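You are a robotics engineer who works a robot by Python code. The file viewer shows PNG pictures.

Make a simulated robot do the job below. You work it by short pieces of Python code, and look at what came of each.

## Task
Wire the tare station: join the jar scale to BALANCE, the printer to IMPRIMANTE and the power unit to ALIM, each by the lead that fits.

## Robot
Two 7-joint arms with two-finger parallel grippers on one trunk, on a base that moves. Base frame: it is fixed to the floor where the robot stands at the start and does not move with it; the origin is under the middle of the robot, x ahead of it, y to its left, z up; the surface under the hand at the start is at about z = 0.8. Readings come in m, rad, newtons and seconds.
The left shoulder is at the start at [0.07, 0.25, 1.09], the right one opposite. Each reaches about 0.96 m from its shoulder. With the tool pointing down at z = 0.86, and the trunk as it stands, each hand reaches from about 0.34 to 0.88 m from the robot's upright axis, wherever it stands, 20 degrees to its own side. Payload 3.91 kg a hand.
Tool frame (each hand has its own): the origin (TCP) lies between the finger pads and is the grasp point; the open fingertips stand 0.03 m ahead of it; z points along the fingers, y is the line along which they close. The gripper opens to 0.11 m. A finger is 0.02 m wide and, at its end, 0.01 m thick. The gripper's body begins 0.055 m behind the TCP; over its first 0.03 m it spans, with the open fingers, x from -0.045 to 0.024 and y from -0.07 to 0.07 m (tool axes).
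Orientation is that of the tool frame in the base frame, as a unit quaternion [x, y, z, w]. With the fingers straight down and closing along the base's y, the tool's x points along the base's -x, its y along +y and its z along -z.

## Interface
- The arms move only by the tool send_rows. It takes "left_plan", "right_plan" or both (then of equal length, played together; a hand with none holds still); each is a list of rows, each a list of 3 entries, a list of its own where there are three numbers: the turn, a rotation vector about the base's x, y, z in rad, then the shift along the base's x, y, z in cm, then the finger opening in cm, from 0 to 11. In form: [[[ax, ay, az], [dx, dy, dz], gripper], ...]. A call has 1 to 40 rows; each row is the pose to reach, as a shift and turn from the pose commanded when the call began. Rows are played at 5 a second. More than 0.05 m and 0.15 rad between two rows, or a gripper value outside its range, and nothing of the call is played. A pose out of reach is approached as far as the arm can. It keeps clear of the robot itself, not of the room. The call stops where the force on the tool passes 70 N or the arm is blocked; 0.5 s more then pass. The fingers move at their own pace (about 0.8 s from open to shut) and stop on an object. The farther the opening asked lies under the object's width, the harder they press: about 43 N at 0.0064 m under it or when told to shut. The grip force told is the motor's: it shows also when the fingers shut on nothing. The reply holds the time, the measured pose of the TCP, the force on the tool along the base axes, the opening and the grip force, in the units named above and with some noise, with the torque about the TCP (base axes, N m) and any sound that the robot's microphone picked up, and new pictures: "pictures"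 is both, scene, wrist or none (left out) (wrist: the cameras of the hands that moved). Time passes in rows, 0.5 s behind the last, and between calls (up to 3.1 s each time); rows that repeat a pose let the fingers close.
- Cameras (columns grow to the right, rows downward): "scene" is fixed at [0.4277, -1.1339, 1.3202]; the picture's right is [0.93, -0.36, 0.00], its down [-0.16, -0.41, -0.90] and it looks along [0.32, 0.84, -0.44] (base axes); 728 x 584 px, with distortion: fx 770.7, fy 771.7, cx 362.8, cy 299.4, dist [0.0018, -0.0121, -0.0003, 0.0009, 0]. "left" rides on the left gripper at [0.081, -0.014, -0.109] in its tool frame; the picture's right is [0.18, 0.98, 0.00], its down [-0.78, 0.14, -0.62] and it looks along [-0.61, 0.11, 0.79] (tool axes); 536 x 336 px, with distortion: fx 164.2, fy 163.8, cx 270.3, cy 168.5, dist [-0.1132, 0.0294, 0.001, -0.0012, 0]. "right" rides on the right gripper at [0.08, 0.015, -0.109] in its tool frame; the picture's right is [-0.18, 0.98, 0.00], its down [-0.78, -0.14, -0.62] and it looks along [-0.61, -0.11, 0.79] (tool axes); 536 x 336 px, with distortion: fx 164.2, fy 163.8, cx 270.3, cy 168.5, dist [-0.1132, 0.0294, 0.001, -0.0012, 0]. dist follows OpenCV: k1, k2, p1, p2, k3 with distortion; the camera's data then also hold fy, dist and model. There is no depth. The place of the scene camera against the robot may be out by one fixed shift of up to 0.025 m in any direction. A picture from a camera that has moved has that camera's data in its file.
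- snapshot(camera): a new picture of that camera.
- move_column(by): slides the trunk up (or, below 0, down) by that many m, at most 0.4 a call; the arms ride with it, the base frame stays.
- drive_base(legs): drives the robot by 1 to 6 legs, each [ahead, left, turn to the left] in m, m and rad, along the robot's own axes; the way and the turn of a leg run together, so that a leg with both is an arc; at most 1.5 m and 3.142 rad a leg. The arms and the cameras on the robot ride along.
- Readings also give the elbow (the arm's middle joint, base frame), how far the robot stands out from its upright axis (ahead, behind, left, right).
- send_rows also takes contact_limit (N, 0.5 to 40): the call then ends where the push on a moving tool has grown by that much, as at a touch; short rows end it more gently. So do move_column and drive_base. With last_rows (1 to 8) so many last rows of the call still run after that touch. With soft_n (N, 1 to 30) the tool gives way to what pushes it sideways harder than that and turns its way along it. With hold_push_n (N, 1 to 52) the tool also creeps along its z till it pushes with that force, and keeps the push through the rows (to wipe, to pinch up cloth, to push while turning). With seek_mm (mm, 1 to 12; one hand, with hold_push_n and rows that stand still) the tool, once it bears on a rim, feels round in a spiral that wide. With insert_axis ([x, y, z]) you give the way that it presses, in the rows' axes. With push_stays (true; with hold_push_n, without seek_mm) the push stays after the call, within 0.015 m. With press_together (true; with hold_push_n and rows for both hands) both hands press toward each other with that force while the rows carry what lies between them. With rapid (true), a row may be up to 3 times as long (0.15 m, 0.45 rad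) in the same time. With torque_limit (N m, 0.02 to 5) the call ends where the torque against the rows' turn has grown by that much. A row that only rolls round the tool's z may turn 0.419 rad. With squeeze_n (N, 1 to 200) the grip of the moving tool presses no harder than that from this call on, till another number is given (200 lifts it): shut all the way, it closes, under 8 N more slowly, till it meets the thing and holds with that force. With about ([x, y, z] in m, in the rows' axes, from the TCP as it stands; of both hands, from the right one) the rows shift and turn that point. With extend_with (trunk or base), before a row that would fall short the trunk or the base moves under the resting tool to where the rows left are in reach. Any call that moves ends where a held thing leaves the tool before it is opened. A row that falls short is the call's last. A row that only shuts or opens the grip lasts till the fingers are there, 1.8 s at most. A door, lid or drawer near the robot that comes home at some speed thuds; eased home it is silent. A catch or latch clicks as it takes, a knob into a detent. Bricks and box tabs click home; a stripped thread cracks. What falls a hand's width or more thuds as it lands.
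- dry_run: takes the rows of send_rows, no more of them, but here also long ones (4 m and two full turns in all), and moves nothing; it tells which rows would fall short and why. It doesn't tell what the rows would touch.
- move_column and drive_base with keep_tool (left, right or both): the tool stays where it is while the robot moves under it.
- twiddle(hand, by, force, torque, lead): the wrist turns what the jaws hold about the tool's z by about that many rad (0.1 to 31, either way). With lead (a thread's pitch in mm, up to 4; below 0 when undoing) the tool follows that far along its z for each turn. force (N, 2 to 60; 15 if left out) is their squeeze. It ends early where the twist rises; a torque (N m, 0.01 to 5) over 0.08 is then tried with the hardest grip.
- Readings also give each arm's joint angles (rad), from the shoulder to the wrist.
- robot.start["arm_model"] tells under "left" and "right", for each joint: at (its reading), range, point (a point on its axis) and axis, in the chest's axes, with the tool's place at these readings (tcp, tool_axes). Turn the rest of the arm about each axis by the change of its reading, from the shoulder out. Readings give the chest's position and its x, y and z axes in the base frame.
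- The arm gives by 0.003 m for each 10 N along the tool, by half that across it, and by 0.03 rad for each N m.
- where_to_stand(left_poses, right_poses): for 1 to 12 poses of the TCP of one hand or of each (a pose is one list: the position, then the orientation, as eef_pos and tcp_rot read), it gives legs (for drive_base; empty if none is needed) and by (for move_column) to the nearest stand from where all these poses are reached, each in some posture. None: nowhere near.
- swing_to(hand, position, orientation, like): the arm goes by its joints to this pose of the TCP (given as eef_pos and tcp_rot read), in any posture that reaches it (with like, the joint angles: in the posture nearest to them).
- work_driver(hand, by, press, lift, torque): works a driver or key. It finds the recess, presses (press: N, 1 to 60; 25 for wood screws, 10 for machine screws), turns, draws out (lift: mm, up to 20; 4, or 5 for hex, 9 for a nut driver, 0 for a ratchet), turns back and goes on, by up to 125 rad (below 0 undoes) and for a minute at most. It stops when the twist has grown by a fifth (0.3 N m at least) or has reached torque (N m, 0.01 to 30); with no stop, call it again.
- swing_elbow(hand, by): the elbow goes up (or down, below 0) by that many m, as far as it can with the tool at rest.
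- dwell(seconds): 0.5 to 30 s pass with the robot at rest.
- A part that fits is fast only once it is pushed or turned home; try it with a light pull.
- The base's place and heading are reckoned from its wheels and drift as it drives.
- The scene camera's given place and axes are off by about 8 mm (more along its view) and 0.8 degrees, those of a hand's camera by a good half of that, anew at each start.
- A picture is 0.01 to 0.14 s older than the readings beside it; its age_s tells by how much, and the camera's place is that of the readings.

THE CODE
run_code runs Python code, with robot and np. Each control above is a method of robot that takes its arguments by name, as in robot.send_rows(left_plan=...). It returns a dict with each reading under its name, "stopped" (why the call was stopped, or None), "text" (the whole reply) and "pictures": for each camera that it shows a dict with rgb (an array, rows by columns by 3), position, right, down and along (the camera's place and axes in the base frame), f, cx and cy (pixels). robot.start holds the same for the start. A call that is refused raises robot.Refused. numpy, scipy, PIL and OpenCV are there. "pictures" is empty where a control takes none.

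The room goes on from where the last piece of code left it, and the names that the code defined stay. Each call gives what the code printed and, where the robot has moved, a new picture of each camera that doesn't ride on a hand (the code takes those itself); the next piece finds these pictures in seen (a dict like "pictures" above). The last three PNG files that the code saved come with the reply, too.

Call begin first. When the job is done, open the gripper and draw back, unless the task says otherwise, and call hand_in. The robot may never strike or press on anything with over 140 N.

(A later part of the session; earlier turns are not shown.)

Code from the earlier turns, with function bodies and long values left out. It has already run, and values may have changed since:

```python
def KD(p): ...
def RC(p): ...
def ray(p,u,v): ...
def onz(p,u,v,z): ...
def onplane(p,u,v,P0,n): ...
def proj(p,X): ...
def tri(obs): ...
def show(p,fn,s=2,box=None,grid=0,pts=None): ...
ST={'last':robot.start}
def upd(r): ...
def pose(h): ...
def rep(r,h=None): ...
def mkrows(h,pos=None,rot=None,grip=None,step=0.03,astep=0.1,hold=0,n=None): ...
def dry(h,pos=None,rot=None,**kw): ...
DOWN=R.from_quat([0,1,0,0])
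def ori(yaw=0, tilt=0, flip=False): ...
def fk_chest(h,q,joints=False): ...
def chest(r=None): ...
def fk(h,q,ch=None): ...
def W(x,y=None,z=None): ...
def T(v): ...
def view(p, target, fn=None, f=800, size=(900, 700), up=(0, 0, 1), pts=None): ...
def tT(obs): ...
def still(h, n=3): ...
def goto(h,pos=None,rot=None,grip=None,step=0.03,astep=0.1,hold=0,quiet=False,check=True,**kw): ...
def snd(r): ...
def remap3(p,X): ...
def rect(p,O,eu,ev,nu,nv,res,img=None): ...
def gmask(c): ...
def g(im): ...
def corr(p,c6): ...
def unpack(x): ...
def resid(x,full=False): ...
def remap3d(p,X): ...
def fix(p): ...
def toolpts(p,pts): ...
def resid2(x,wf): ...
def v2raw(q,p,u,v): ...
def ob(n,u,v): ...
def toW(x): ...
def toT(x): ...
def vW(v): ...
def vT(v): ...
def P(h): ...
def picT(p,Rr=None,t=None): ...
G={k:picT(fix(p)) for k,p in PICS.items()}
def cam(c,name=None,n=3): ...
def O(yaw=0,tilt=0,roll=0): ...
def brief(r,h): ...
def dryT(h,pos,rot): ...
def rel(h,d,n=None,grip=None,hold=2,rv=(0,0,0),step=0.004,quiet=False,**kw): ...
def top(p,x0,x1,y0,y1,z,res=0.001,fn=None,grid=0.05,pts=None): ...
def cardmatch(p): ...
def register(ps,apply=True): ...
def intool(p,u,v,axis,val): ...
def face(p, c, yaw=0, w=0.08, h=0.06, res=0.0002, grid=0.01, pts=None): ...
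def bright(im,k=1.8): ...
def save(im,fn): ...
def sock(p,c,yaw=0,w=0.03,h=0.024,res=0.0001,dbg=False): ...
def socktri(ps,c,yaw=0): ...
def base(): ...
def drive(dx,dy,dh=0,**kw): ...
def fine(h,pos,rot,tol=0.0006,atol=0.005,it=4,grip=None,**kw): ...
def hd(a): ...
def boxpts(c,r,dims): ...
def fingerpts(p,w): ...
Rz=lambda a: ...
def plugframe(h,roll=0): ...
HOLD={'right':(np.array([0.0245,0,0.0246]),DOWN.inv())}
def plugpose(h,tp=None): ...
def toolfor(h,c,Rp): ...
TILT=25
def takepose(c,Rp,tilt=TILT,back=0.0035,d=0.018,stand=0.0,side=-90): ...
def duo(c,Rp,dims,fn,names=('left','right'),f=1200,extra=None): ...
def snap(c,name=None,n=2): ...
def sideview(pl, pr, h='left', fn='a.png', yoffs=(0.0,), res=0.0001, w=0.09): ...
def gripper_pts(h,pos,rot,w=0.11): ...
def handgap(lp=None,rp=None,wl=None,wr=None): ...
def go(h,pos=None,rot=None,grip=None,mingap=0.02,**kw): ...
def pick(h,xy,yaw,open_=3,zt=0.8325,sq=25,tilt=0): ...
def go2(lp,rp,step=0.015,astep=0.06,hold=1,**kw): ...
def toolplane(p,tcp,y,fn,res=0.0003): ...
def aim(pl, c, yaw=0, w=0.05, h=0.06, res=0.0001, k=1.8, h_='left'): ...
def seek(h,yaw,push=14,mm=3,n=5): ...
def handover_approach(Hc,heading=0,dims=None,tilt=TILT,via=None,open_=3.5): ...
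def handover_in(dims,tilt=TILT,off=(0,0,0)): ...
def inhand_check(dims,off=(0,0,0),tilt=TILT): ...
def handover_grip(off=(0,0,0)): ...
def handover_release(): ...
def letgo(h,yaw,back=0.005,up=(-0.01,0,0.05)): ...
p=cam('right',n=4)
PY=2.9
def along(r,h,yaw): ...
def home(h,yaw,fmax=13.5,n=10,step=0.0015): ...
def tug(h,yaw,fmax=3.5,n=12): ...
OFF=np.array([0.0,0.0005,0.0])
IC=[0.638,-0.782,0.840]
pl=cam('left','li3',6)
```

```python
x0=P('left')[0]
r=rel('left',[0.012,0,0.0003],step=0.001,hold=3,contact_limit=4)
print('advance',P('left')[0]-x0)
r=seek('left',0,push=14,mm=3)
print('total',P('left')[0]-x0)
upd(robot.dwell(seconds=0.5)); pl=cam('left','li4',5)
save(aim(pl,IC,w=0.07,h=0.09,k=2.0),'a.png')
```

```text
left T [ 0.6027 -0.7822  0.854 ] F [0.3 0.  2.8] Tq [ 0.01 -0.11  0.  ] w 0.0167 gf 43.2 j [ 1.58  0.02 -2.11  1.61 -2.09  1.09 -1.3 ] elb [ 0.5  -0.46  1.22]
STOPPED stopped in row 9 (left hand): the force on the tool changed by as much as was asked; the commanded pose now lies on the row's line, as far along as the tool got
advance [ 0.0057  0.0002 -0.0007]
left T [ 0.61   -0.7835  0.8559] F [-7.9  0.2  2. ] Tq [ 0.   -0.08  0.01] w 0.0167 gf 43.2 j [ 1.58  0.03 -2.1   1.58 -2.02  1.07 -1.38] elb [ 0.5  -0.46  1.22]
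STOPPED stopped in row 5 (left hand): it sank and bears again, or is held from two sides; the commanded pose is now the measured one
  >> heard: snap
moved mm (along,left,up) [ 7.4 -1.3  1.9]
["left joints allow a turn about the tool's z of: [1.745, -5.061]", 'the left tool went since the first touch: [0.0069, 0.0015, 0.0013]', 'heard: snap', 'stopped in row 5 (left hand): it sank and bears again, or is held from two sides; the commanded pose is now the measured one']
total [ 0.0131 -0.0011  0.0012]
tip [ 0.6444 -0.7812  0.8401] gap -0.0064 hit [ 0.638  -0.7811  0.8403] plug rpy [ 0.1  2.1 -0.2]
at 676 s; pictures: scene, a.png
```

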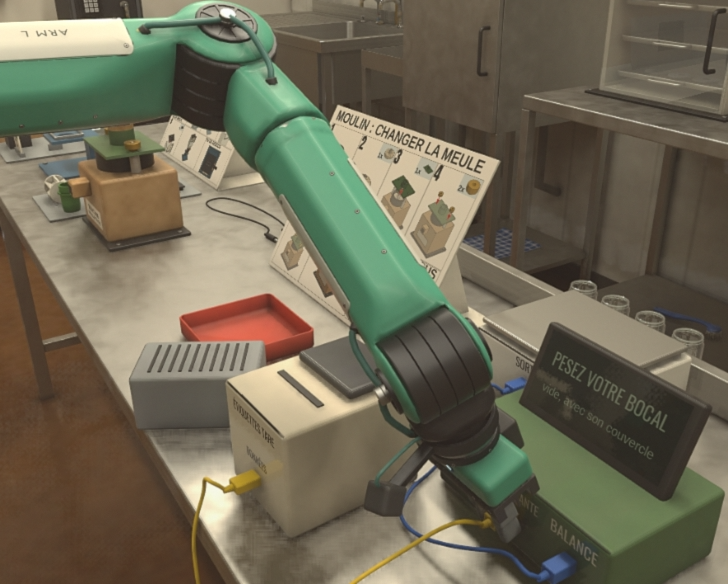

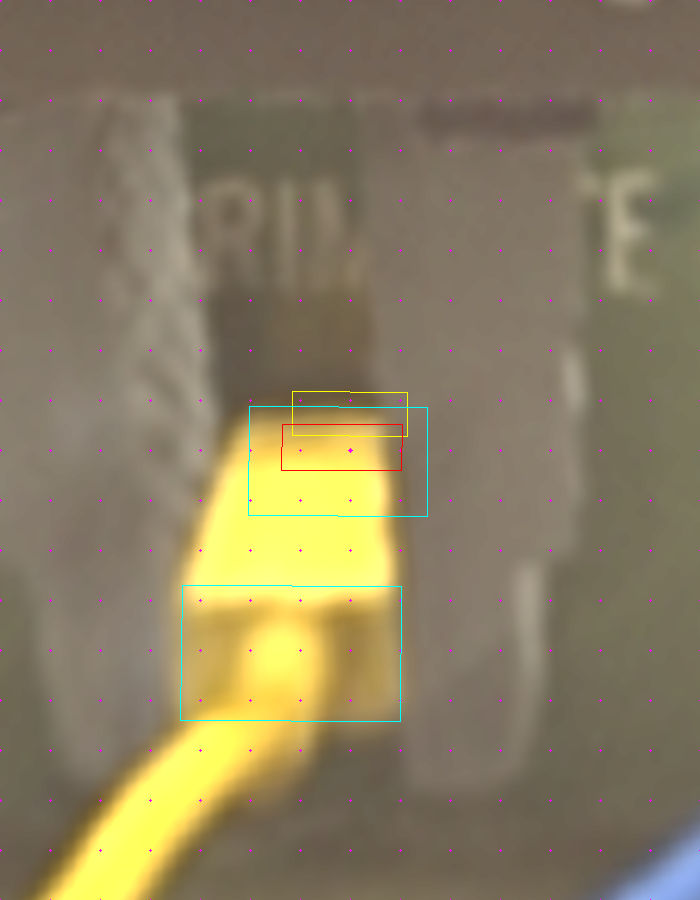

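```python
home('left',0,fmax=13); tug('left',0)
r=rel('left',[0.0015,0,0],step=0.001,hold=3,quiet=True)
r=rel('left',[0,0,0],grip=3.2,hold=4)
r=rel('left',[-0.012,0,0.05],step=0.005,hold=1,contact_limit=4)
go('left',[0.62,-0.79,1.0],O(0,10),grip=8,quiet=True)
go('left',[0.675,-0.80,1.02],O(0,0),hold=2); upd(robot.dwell(seconds=0.5)); pl=cam('left','li5',4); print(pl['position'])
top(pl,0.55,0.67,-0.92,-0.66,0.843,res=0.00025,fn='b.png',grid=0.01)
```

```text
push 5.6 N, moved 0.1 mm [-5.6  0.8  1.4]
  push 8.6 N, moved 0.1 mm [-8.6  1.2  3. ]
  push 11.5 N, moved 0.1 mm [-11.5   1.1   3.8]
  push 14.5 N, moved 0.2 mm [-14.5   0.7   1.9]
  pull -10.9 N, moved -0.0 mm
  pull -3.8 N, moved -0.1 mm
  pull -0.9 N, moved -0.2 mm
  pull 1.4 N, moved -0.2 mm
  pull 4.4 N, moved -0.2 mm
left T [ 0.6103 -0.7825  0.8548] F [ 0.2 -0.   0.8] Tq [-0.05 -0.02  0.  ] w 0.0318 gf 0.0 j [ 1.58  0.03 -2.1   1.57 -2.02  1.08 -1.38] elb [ 0.5  -0.46  1.22]
left T [ 0.5979 -0.7826  0.9074] F [-0.5 -0.3 -0.7] Tq [-0.02 -0.01  0.02] w 0.0318 gf 0.1 j [ 1.66  0.05 -2.05  1.67 -1.97  1.14 -1.37] elb [ 0.5  -0.45  1.25]
left T [ 0.6754 -0.7997  1.0188] F [0.6 0.2 0.3] Tq [-0.02 -0.02  0.03] w 0.08 gf 0.1 j [ 1.68  0.   -1.79  1.17 -1.38  1.41 -2.01] elb [ 0.5  -0.47  1.27]
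[ 0.5896 -0.8197  1.1313]
at 694 s; pictures: scene, b.png
```

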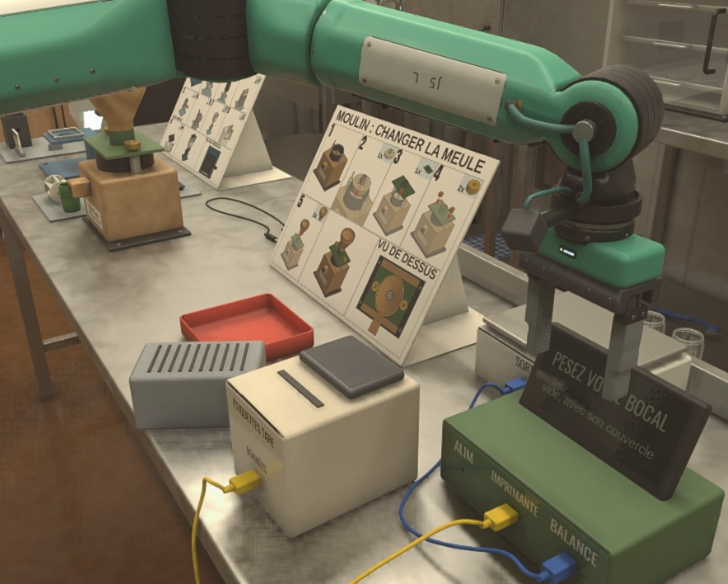

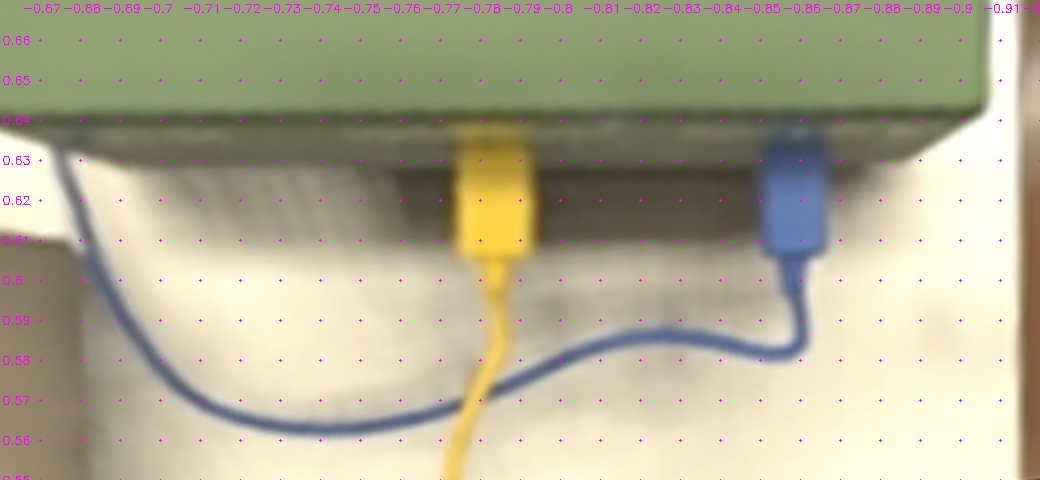

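```python
go('left',[0.70,-0.62,1.06],O(0,10),grip=6,quiet=True)
go('left',[0.85,-0.595,0.965],O(0,15),hold=2); upd(robot.dwell(seconds=0.5)); pl=cam('left','ls9',4); print(pl['position'])
top(pl,0.66,0.84,-0.70,-0.50,0.846,res=0.00025,fn='a.png',grid=0.01)
go('left',[0.70,-0.60,1.10],O(0,10),quiet=True)
go('left',[0.46,-0.66,1.12],O(-20,0),hold=2); upd(robot.dwell(seconds=0.5)); pl=cam('left','ov1',3); show(pl,'b.png',2)
top(pl,0.25,0.85,-1.05,-0.30,0.802,res=0.0008,fn='c.png')
```

```text
left T [ 0.8521 -0.5985  0.9626] F [ 0.5 -0.1  0. ] Tq [ 0.    0.02 -0.03] w 0.0599 gf 0.0 j [ 1.58  0.2  -1.85  0.87 -1.56  1.16 -2.44] elb [ 0.5  -0.39  1.22]
[ 0.7382 -0.6179  1.0512]
left T [ 0.4626 -0.6602  1.1207] F [-0.3  0.   0.1] Tq [-0.02  0.02 -0.02] w 0.0599 gf 0.0 j [ 1.95  0.47 -1.72  2.1  -1.26  1.43 -1.91] elb [ 0.44 -0.29  1.36]
at 703 s; pictures: scene, a.png, b.png, c.png
```

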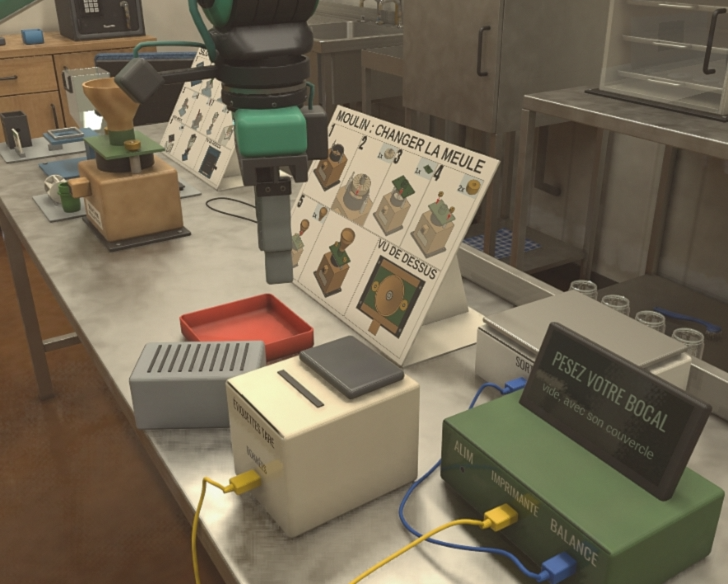

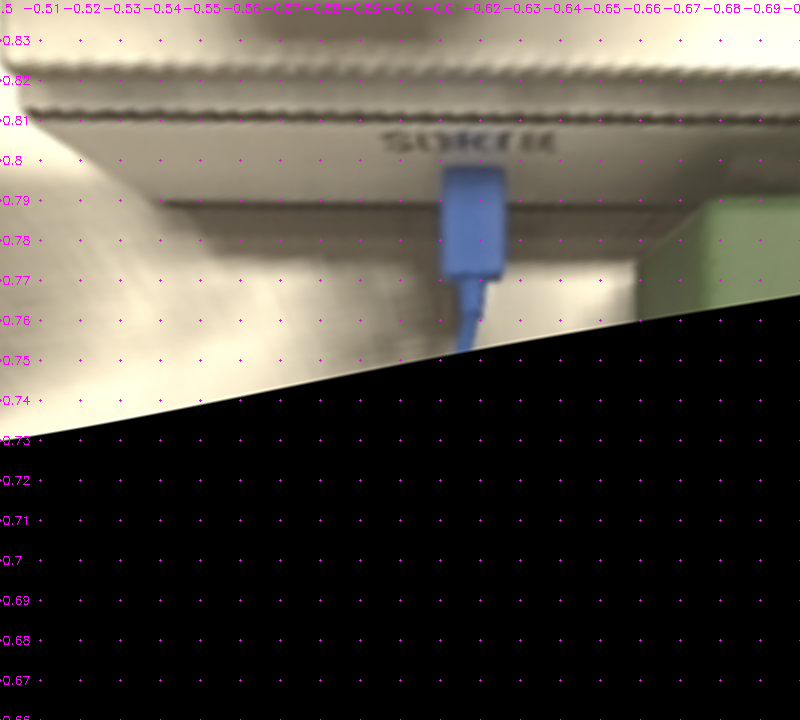

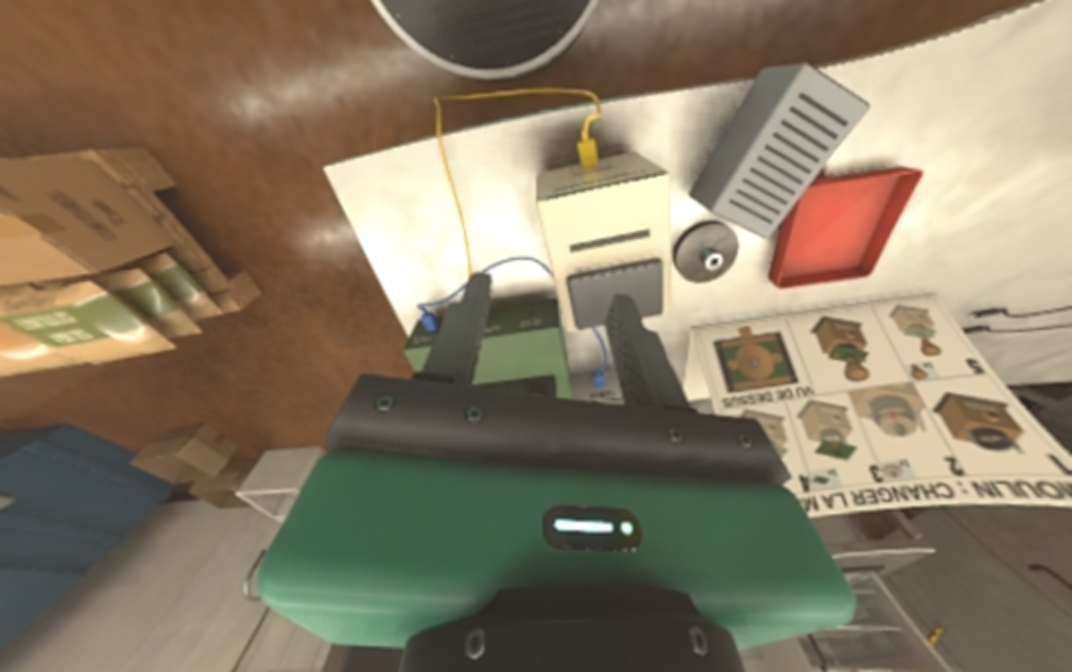

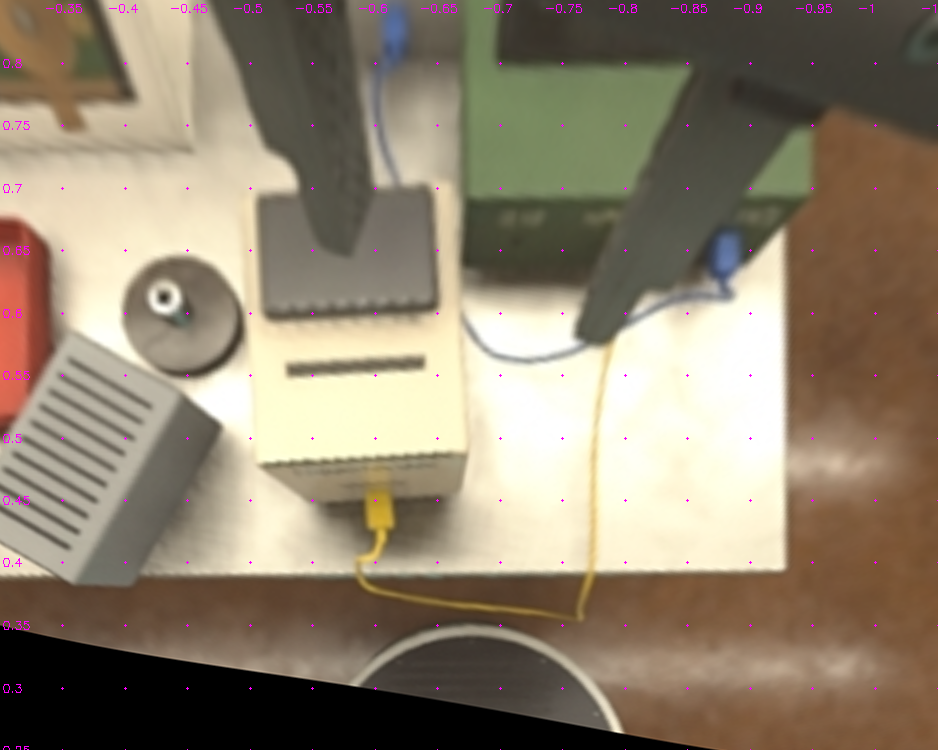

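```python
go('left',[0.64,-0.598,1.02],O(PY,-8),grip=7,quiet=True)
r=go('left',[0.64,-0.598,0.888],O(PY,-8),step=0.008,hold=1,contact_limit=4)
if not r['stopped']:
    r=rel('left',list(-hd(PY)*0.03),step=0.002,contact_limit=4)
    xt=P('left')[0]
    pl=cam('left'); show(pl,'a.png',2)
```

```text
left T [ 0.6378 -0.5965  0.8891] F [-0.2 -0.8  0.5] Tq [ 0.01 -0.01  0.  ] w 0.0699 gf 0.0 j [ 1.56  0.43 -1.94  1.49 -1.42  1.26 -2.08] elb [ 0.47 -0.3   1.21]
left T [ 0.6252 -0.5983  0.888 ] F [ 0.1 -0.9  0.8] Tq [ 0.02 -0.   -0.01] w 0.0699 gf 0.1 j [ 1.56  0.44 -1.95  1.53 -1.44  1.24 -2.04] elb [ 0.47 -0.3   1.22]
STOPPED stopped in row 9 (left hand): the force on the tool changed by as much as was asked; the commanded pose now lies on the row's line, as far along as the tool got
at 713 s; pictures: scene, a.png
```

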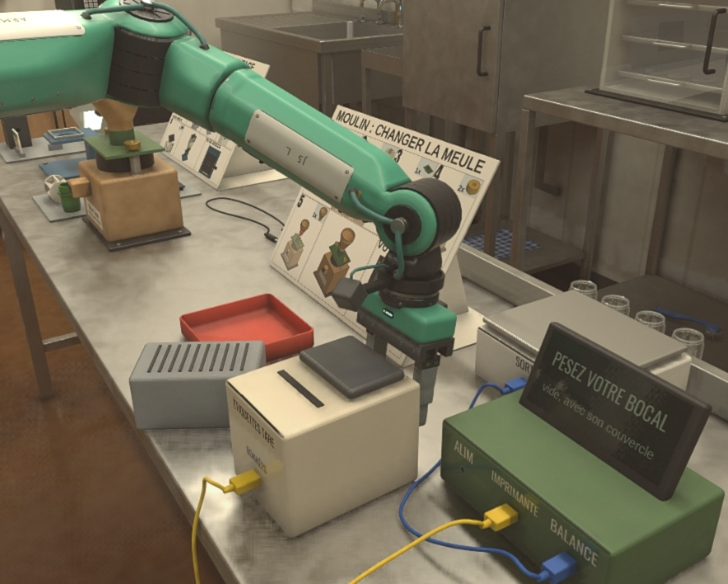

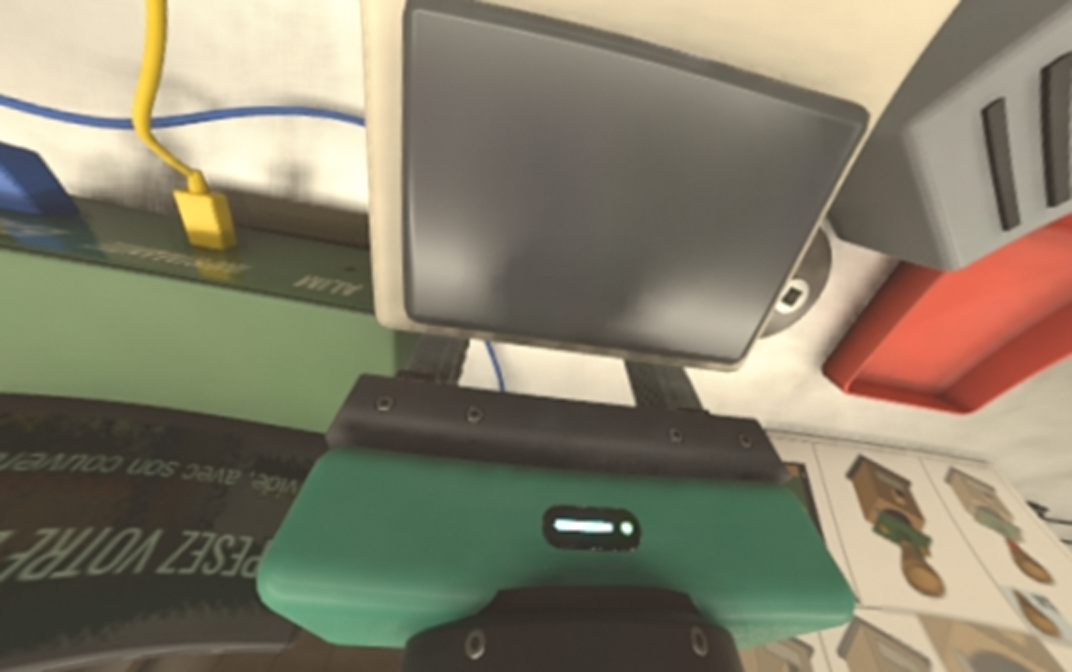

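```python
r=rel('left',list(-hd(PY)*0.029),step=0.0015,contact_limit=28)
print('moved',P('left')[0]-xt)
r=rel('left',list(hd(PY)*0.018),step=0.004)
go('left',[0.62,-0.598,1.04],O(PY,0),step=0.012,hold=2); upd(robot.dwell(seconds=0.5))
pl=cam('left'); top(pl,0.40,0.70,-0.75,-0.45,0.922,res=0.0004,fn='a.png',grid=0.02)
```

```text
left T [ 0.6005 -0.5992  0.8901] F [12.   1.1  0.2] Tq [-0.01 -0.35 -0.04] w 0.0699 gf 0.0 j [ 1.57  0.47 -1.96  1.64 -1.48  1.23 -1.96] elb [ 0.47 -0.29  1.22]
moved [-0.0247 -0.0009  0.0021]
left T [ 0.6155 -0.5987  0.8879] F [ 0.4 -0.2  0.1] Tq [ 0.02 -0.    0.  ] w 0.0699 gf 0.0 j [ 1.56  0.45 -1.95  1.57 -1.45  1.24 -2.02] elb [ 0.47 -0.3   1.22]
left T [ 0.6182 -0.5976  1.041 ] F [-0.2 -0.1 -0.1] Tq [-0.01 -0.01 -0.04] w 0.0699 gf 0.1 j [ 1.8   0.53 -1.86  1.73 -1.41  1.37 -1.94] elb [ 0.45 -0.27  1.3 ]
at 723 s; pictures: scene, a.png
```

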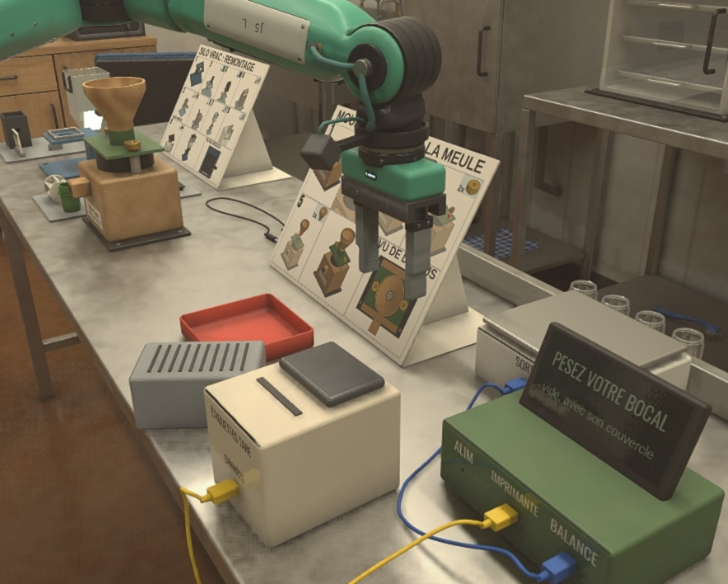

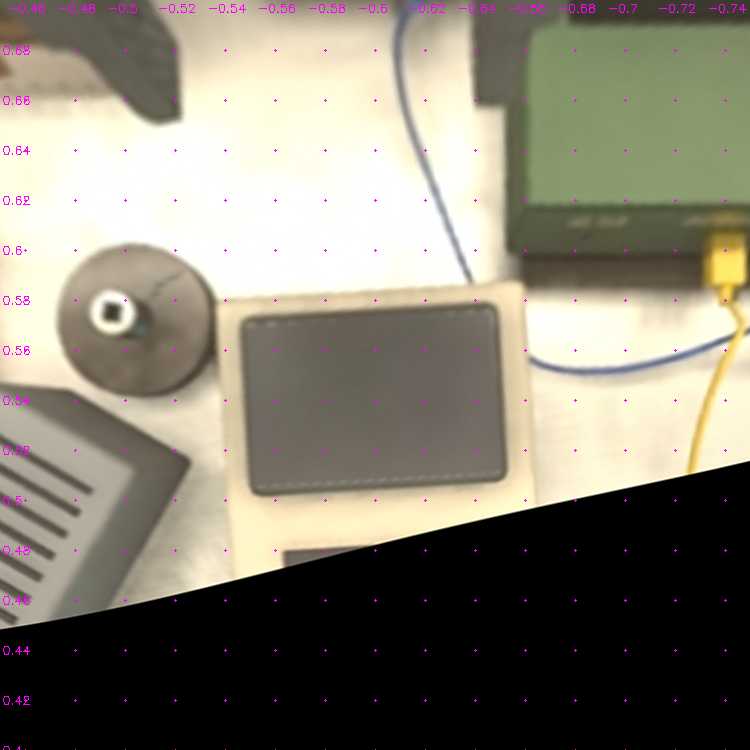

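```python
go('left',[0.47,-0.45,1.26],O(0,15),grip=3.5,quiet=True)
go('right',[0.52,-0.92,1.18],O(0,35),grip=6,quiet=True)
drive(0,0.75); drive(0.13,0)
go('right',[0.63,-0.22,1.10],O(-5,45),hold=2,quiet=True); upd(robot.dwell(seconds=0.5)); p2=cam('right'); register([p2],True); p2=cam('right'); register([p2],False)
print(base(),P('left')[0])
r=upd(robot.swing_elbow(hand='right',by=0.1)); brief(r,'right')
go('right',[0.70,0.0,1.10],O(-50,10),quiet=True)
go('right',[0.78,0.06,0.97],O(-85,0),hold=2,grip=3); upd(robot.dwell(seconds=0.5)); p=cam('right','k1',4)
top(p,0.72,0.92,0.02,0.24,0.806,res=0.00025,fn='a.png',grid=0.01); show(p,'b.png',2)
```

```text
base (array([0.0341, 0.0615]), np.float64(0.2631923684544856)) None
base (array([0.1637, 0.0571]), np.float64(0.20589658894140325)) None
Traceback (most recent call last):
  File "code104", line 5, in <module>
    go('right',[0.63,-0.22,1.10],O(-5,45),hold=2,quiet=True); upd(robot.dwell(seconds=0.5)); p2=cam('right'); register([p2],True); p2=cam('right'); register([p2],False)
    ~~^^^^^^^^^^^^^^^^^^^^^^^^^^^^^^^^^^^^^^^^^^^^^^^^^^^^^^
  File "code52", line 29, in go
    return _go(h,pos,rot,grip,**kw)
  File "code28", line 38, in go
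    if 'every row is in reach' not in t: raise Exception('DRY: '+t)
                                         ^^^^^^^^^^^^^^^^^^^^^^^^^^
Exception: DRY: right hand would fall short: row 3, 4, 5, 6 (row 3: joint 4 at its end (1 is at the shoulder); short by 0.007 m and 0.017 rad; the last pose is in reach with the trunk moved by -0.1 m; with extend_with the robot looks for a place from which the rows are in reach)
at 735 s; pictures: scene
```

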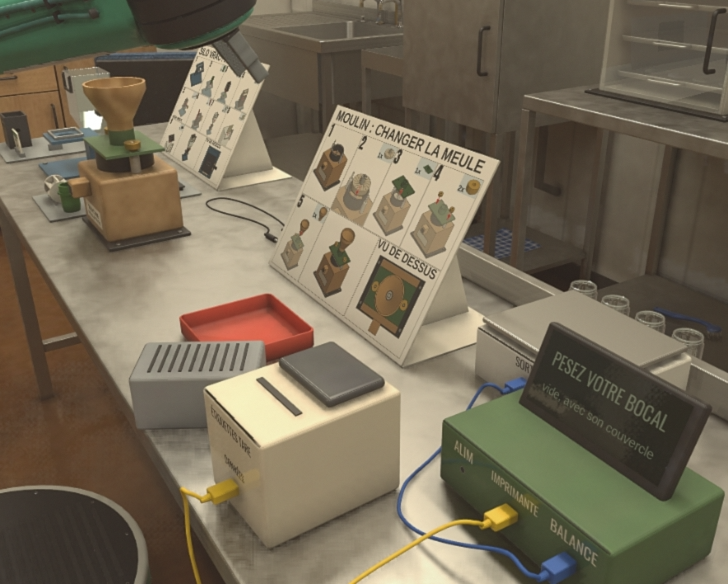

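```python
upd(robot.dwell(seconds=0.5)); p2=cam('right'); register([p2],True); p2=cam('right'); register([p2],False)
print(base(),P('left')[0],P('right')[0])
r=upd(robot.swing_elbow(hand='right',by=0.1)); brief(r,'right')
go('right',[0.70,0.0,1.12],O(-50,10),quiet=True)
go('right',[0.78,0.06,0.97],O(-85,0),hold=2,grip=3); upd(robot.dwell(seconds=0.5)); p=cam('right','k1',4)
top(p,0.72,0.92,0.02,0.24,0.806,res=0.00025,fn='a.png',grid=0.01); show(p,'b.png',2)
```

```text
matches [72] dx,dy,dyaw [0.0031 0.0106 0.0093] res 0.05149733790335631
matches [71] dx,dy,dyaw [0.     0.     0.0002] res 0.042099123847378905
(array([0.1637, 0.052 ]), np.float64(-0.3244274575021708)) [0.605  0.3065 1.2596] [ 0.65   -0.1673  1.1789]
right T [ 0.6495 -0.1668  1.1794] F [ 0.7 -0.1  0. ] Tq [ 0.01 -0.    0.02] w 0.0603 gf 0.0 j [ 2.33  0.94 -2.04  2.38 -1.78  1.26 -1.68] elb [ 0.42 -0.51  1.4 ]
right T [0.7802 0.0617 0.9706] F [0.3 0.3 0. ] Tq [-0.01  0.01 -0.01] w 0.0303 gf 0.0 j [ 1.77  0.16 -2.04  1.43 -1.3   1.17 -0.49] elb [ 0.62 -0.25  1.3 ]
at 743 s; pictures: scene, a.png, b.png
```

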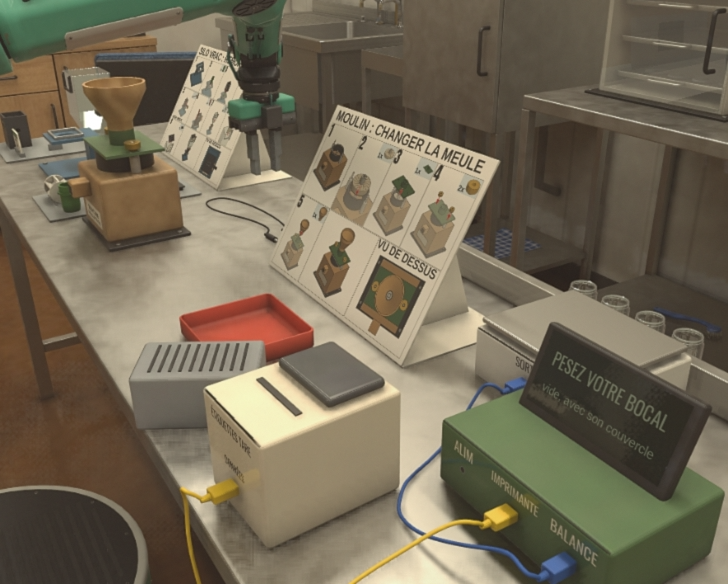

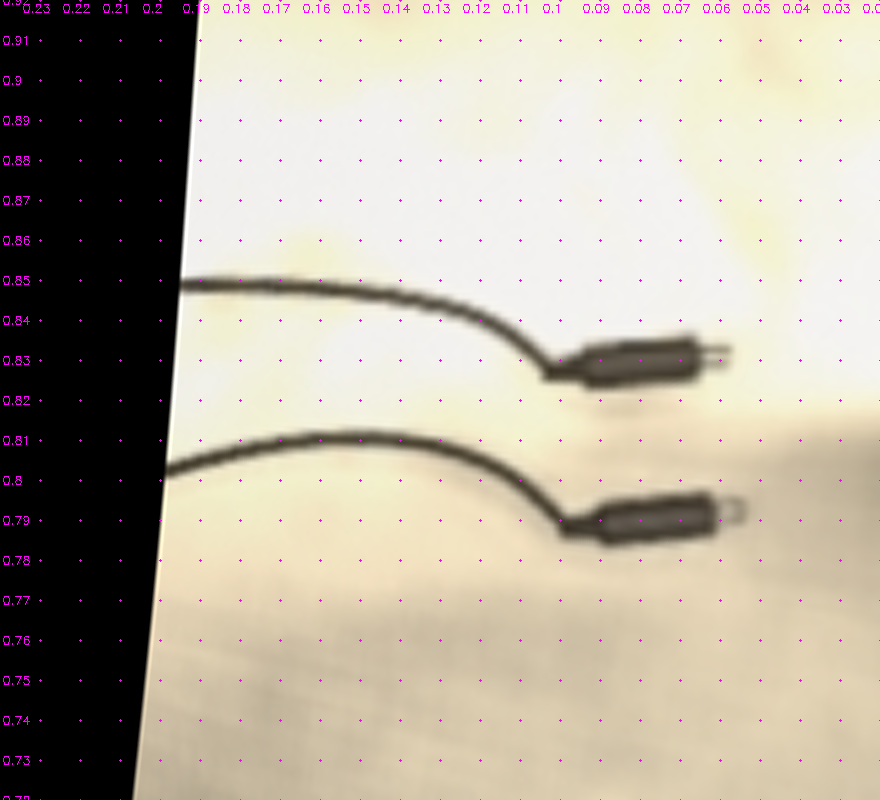

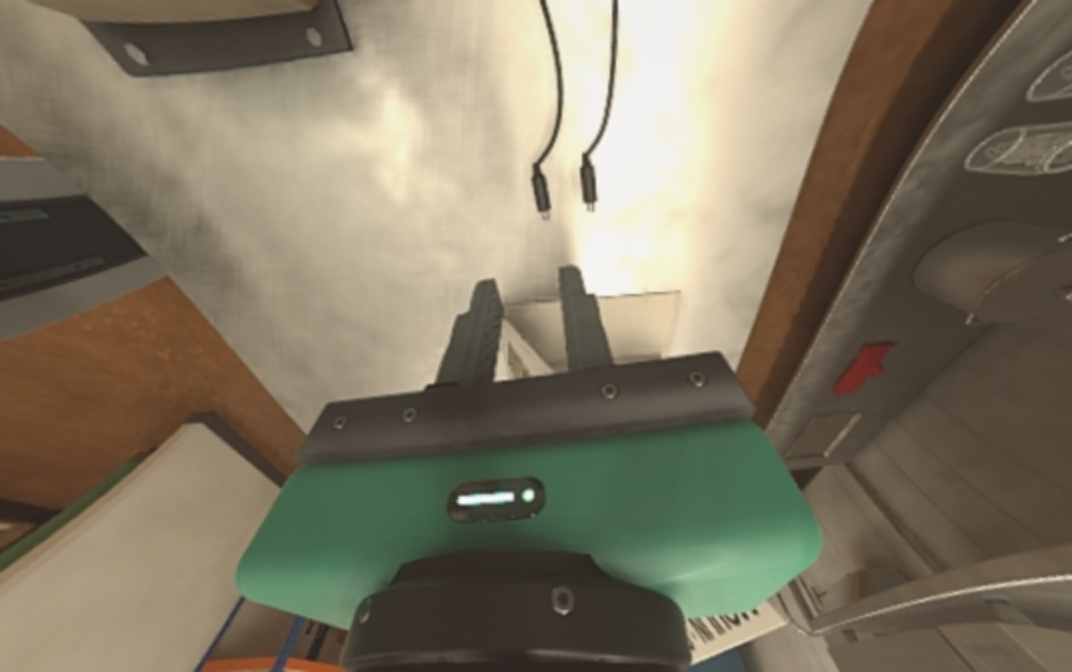

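```python
KD_=np.array([0.028,0.011,0.011]); KN=np.array([0.0085,0.0055,0.0055])
go('right',[0.815,0.045,0.885],O(-86,0),hold=2,grip=2.4,contact_limit=5); upd(robot.dwell(seconds=0.5)); p=cam('right','k2',4)
top(p,0.77,0.86,0.03,0.13,0.8055,res=0.00015,fn='a.png',grid=0.01)
```

```text
right T [0.8161 0.0447 0.884 ] F [ 0.   0.3 -0.1] Tq [ 0.04 -0.01  0.  ] w 0.0244 gf 0.0 j [ 1.63  0.12 -2.11  1.25 -1.33  1.1  -0.59] elb [ 0.63 -0.23  1.24]
at 748 s; pictures: scene, a.png
```

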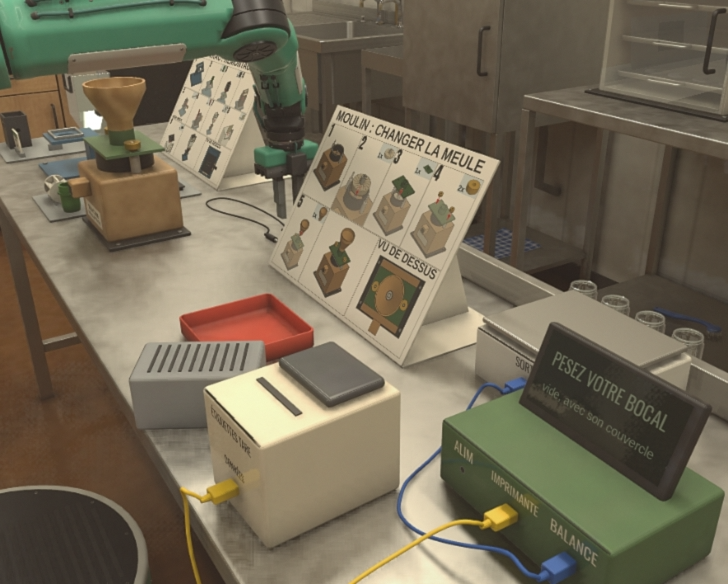

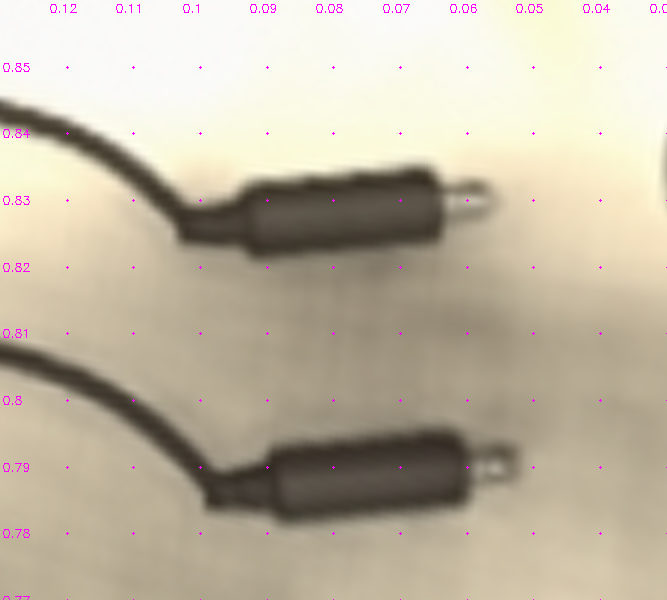

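```python
pc=np.array([0.828,0.0784,0]); ph=-85.2
t=pc+hd(ph)*0.025
fine('right',t+[0,0,0.848],O(ph,0),it=2)
r=go('right',t+[0,0,0.8365],O(ph,0),step=0.003,hold=1,contact_limit=4,quiet=True)
r=rel('right',[0,0,-0.012],step=0.001,hold=1,contact_limit=2.5)
r=rel('right',[0,0,0.0012],step=0.001,hold=2); upd(robot.dwell(seconds=0.5))
p=cam('right',n=4)
pts=np.vstack([boxpts(pc+[0,0,0.8055],Rz(ph),KD_),fingerpts(p,0.0244)])
v=view(p,pc+[0,0,0.81]+hd(ph)*0.015,f=1500,up=hd(ph)); v['rgb']=bright(v['rgb'],1.4); show(v,'a.png',1,pts=proj(v,pts)); print(p['tcp'][1].inv().apply(pc+[0,0,0.8055]-p['tcp'][0]))
```

```text
fine right d mm [-0.1 -0.6  0.7] drot deg [-0.24  0.1   0.1 ] F [-0.4  0.1 -0.3] it 2
right T [0.8317 0.0532 0.83  ] F [-0.3 -0.3  2.4] Tq [-0.01  0.    0.02] w 0.0244 gf 0.1 j [ 1.52  0.06 -2.11  1.09 -1.35  1.07 -0.67] elb [ 0.63 -0.21  1.2 ]
STOPPED stopped in row 8 (right hand): the force on the tool changed by as much as was asked; the commanded pose now lies on the row's line, as far along as the tool got
right T [0.8313 0.0515 0.8317] F [-0.2 -0.   0.4] Tq [-0.03 -0.01  0.03] w 0.0244 gf 0.1 j [ 1.52  0.06 -2.11  1.1  -1.35  1.07 -0.67] elb [ 0.63 -0.21  1.2 ]
[ 0.0247 -0.0011  0.0253]
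at 755 s; pictures: scene, a.png
```

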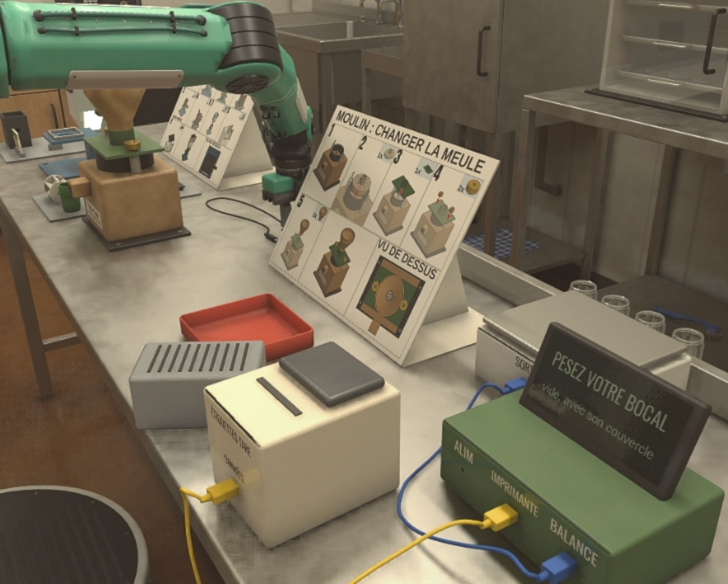

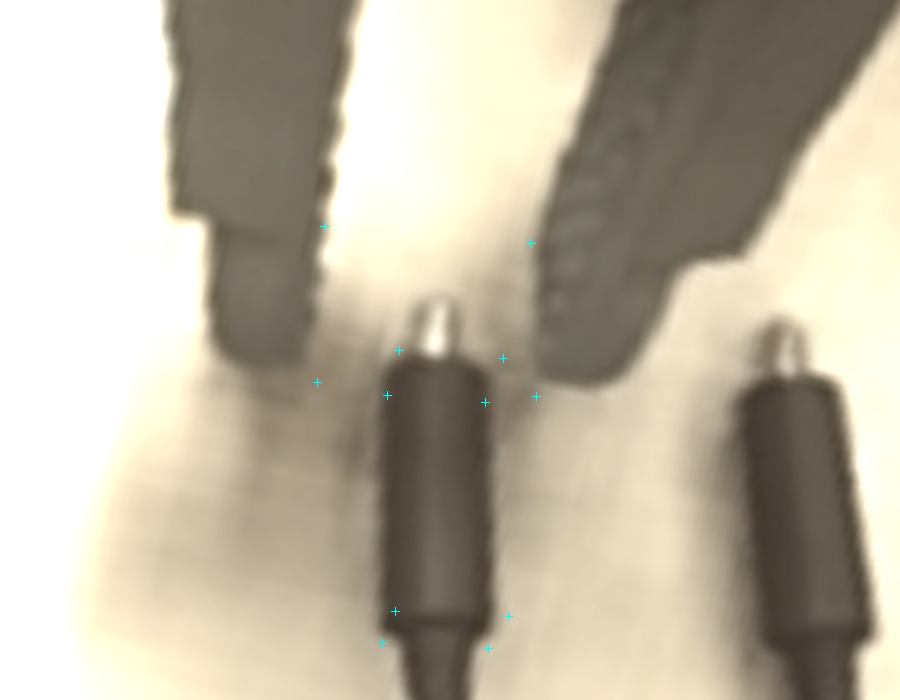

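```python
r=rel('right',[0,0,0],grip=0,hold=6,squeeze_n=30)
print(P('right'))
import inspect
p=cam('right','bk_grip',2)
show(p,'a.png',2)
```

```text
right T [0.8312 0.052  0.8317] F [0.  0.1 0.1] Tq [0.02 0.03 0.02] w 0.0041 gf 27.1 j [ 1.52  0.06 -2.11  1.09 -1.35  1.07 -0.67] elb [ 0.63 -0.21  1.19]
(array([0.8312, 0.052 , 0.8317]), Rotation.from_matrix(array([[-0.0854,  0.9963, -0.0015],
                            [ 0.9963,  0.0854, -0.0013],
                            [-0.0012, -0.0016, -1.    ]])))
at 757 s; pictures: scene, a.png
```

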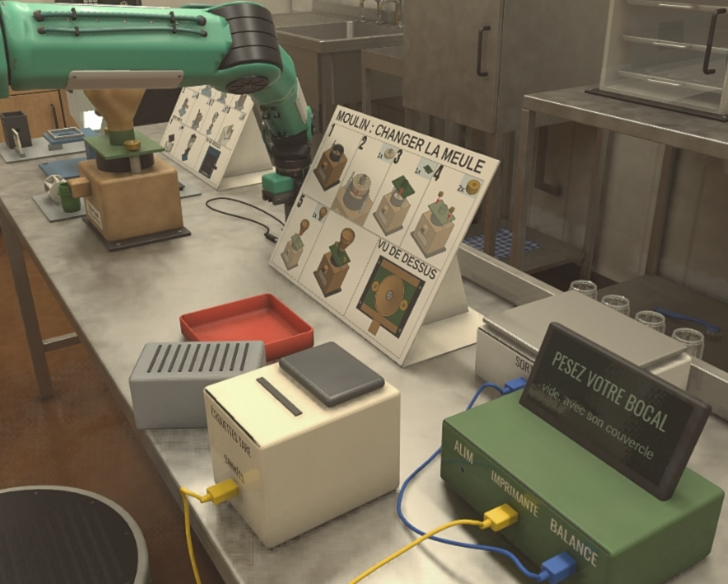

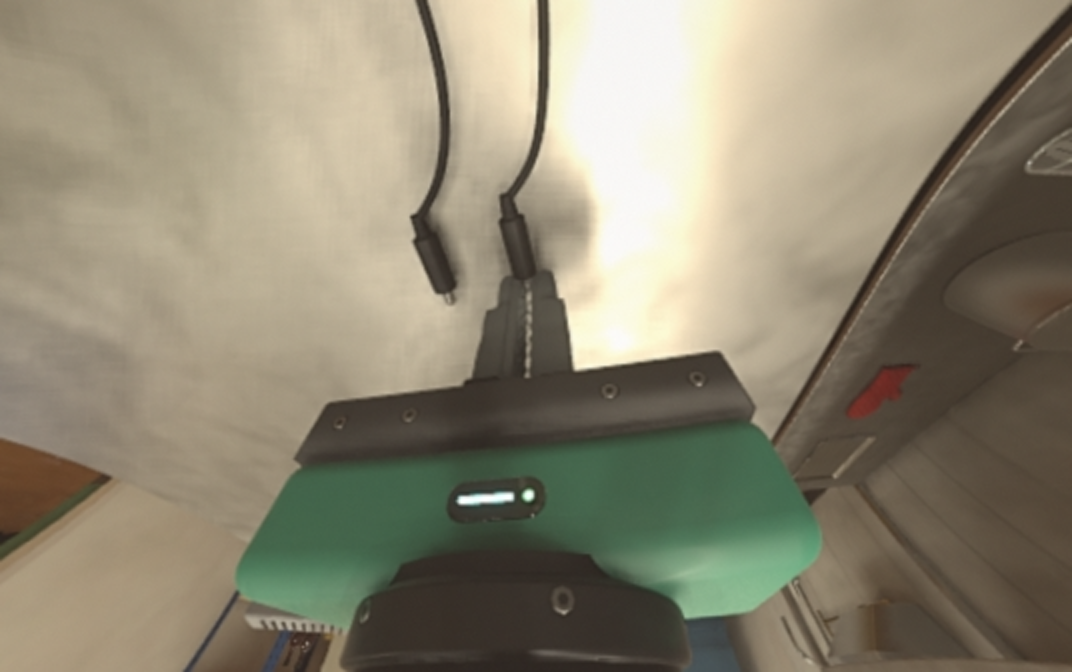

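```python
HOLD['right']=(np.array([0.025,0,0.0255]),DOWN.inv()); DIM=(KD_,KN)
r=rel('right',[0,0,0.05],step=0.005)
upd(robot.dwell(seconds=0.5))
pr=cam('right','bk_lift',4)
c,Rp=plugpose('right',pr['tcp']); print(c,Rp.as_euler('xyz',degrees=True))
view(pr,c,'a.png',f=1500,pts=list(boxpts(c,Rp,KD_)))
show(pr,'b.png',2)
print(OFF,TILT,KD_,KN)
```

```text
right T [0.8304 0.0533 0.8803] F [-0.1  0.1 -0.1] Tq [-0.03 -0.01 -0.01] w 0.0041 gf 27.1 j [ 1.6   0.09 -2.08  1.17 -1.33  1.12 -0.65] elb [ 0.63 -0.22  1.23]
[0.8275 0.0798 0.8553] [ -0.242   -0.0465 -85.099 ]
[0.     0.0005 0.    ] 25 [0.028 0.011 0.011] [0.0085 0.0055 0.0055]
at 760 s; pictures: scene, a.png, b.png
```

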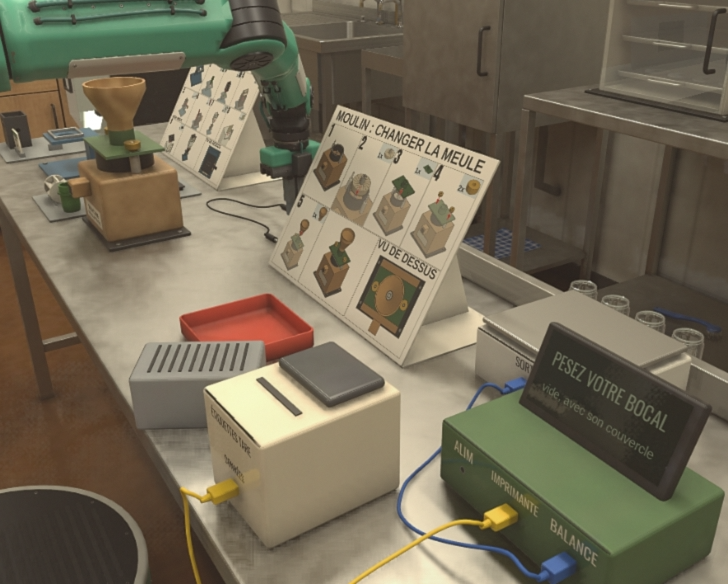

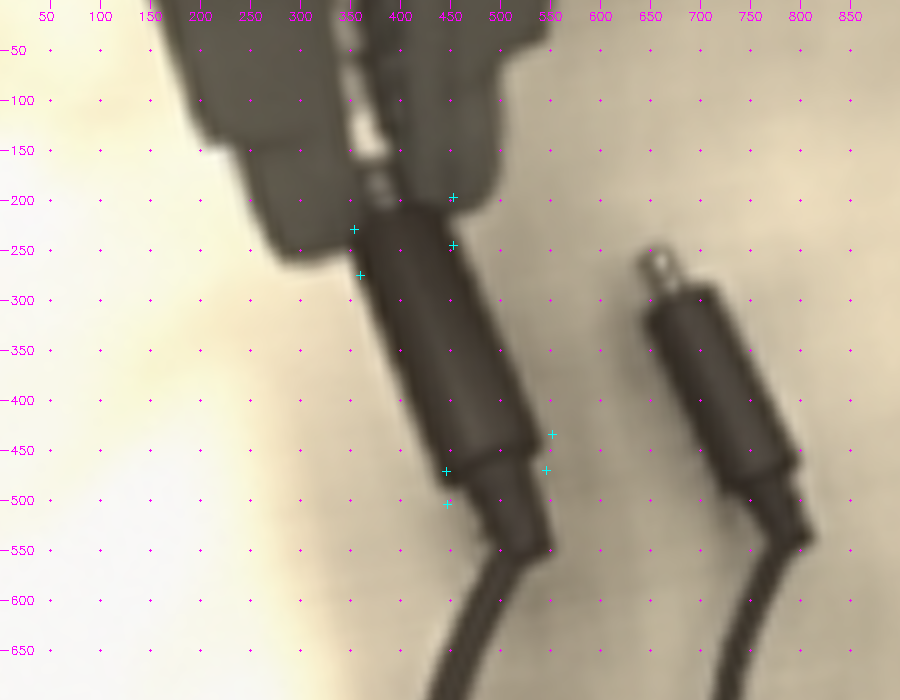

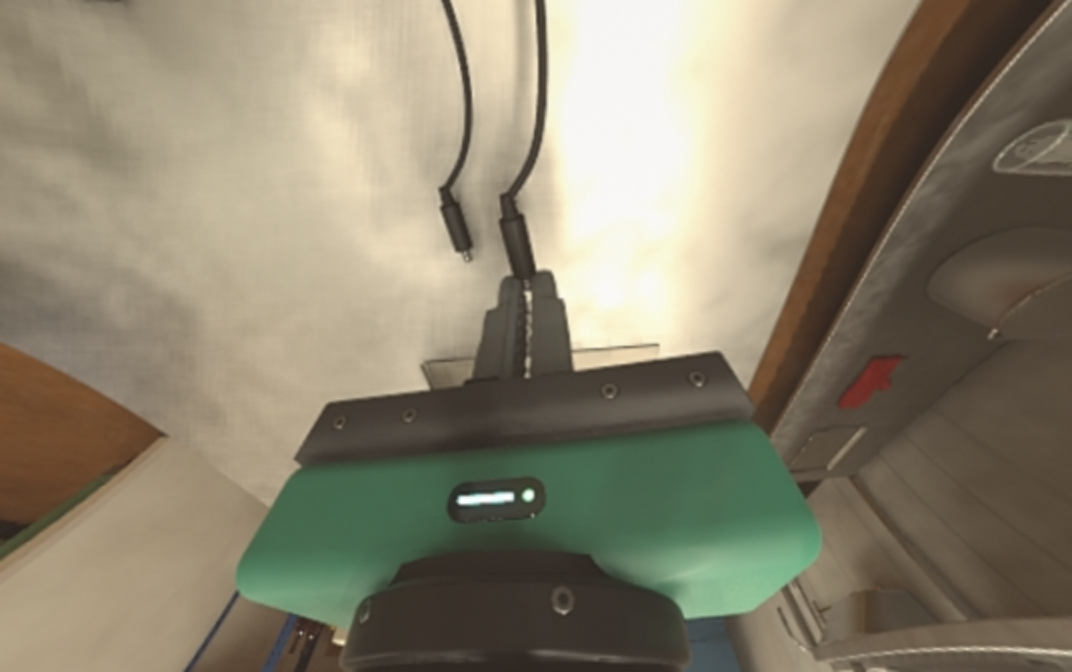

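```python
go('right',[0.78,0.06,1.0],O(-85,0),step=0.012,hold=2)
print(base())
```

```text
right T [0.7804 0.0611 1.0011] F [-0.1 -0.  -0.4] Tq [-0.01  0.    0.02] w 0.0041 gf 27.2 j [ 1.82  0.18 -2.01  1.45 -1.26  1.21 -0.5 ] elb [ 0.62 -0.25  1.32]
(array([0.1637, 0.052 ]), np.float64(-0.3244274575021708))
at 764 s; pictures: scene
```

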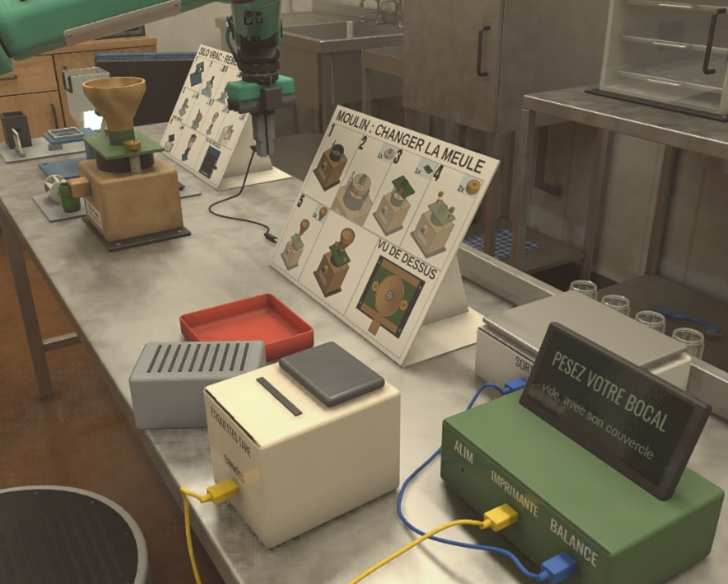

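```python
pr=cam('right','bk_lift2',4)
c,Rp=plugpose('right',pr['tcp'])
view(pr,c,'a.png',f=1500,pts=list(boxpts(c,Rp,KD_)))
ps=cam('scene',n=3)
view(ps,c,'b.png',f=6000,pts=list(boxpts(c,Rp,KD_)))
```

```text
at 764 s; pictures: a.png, b.png
```

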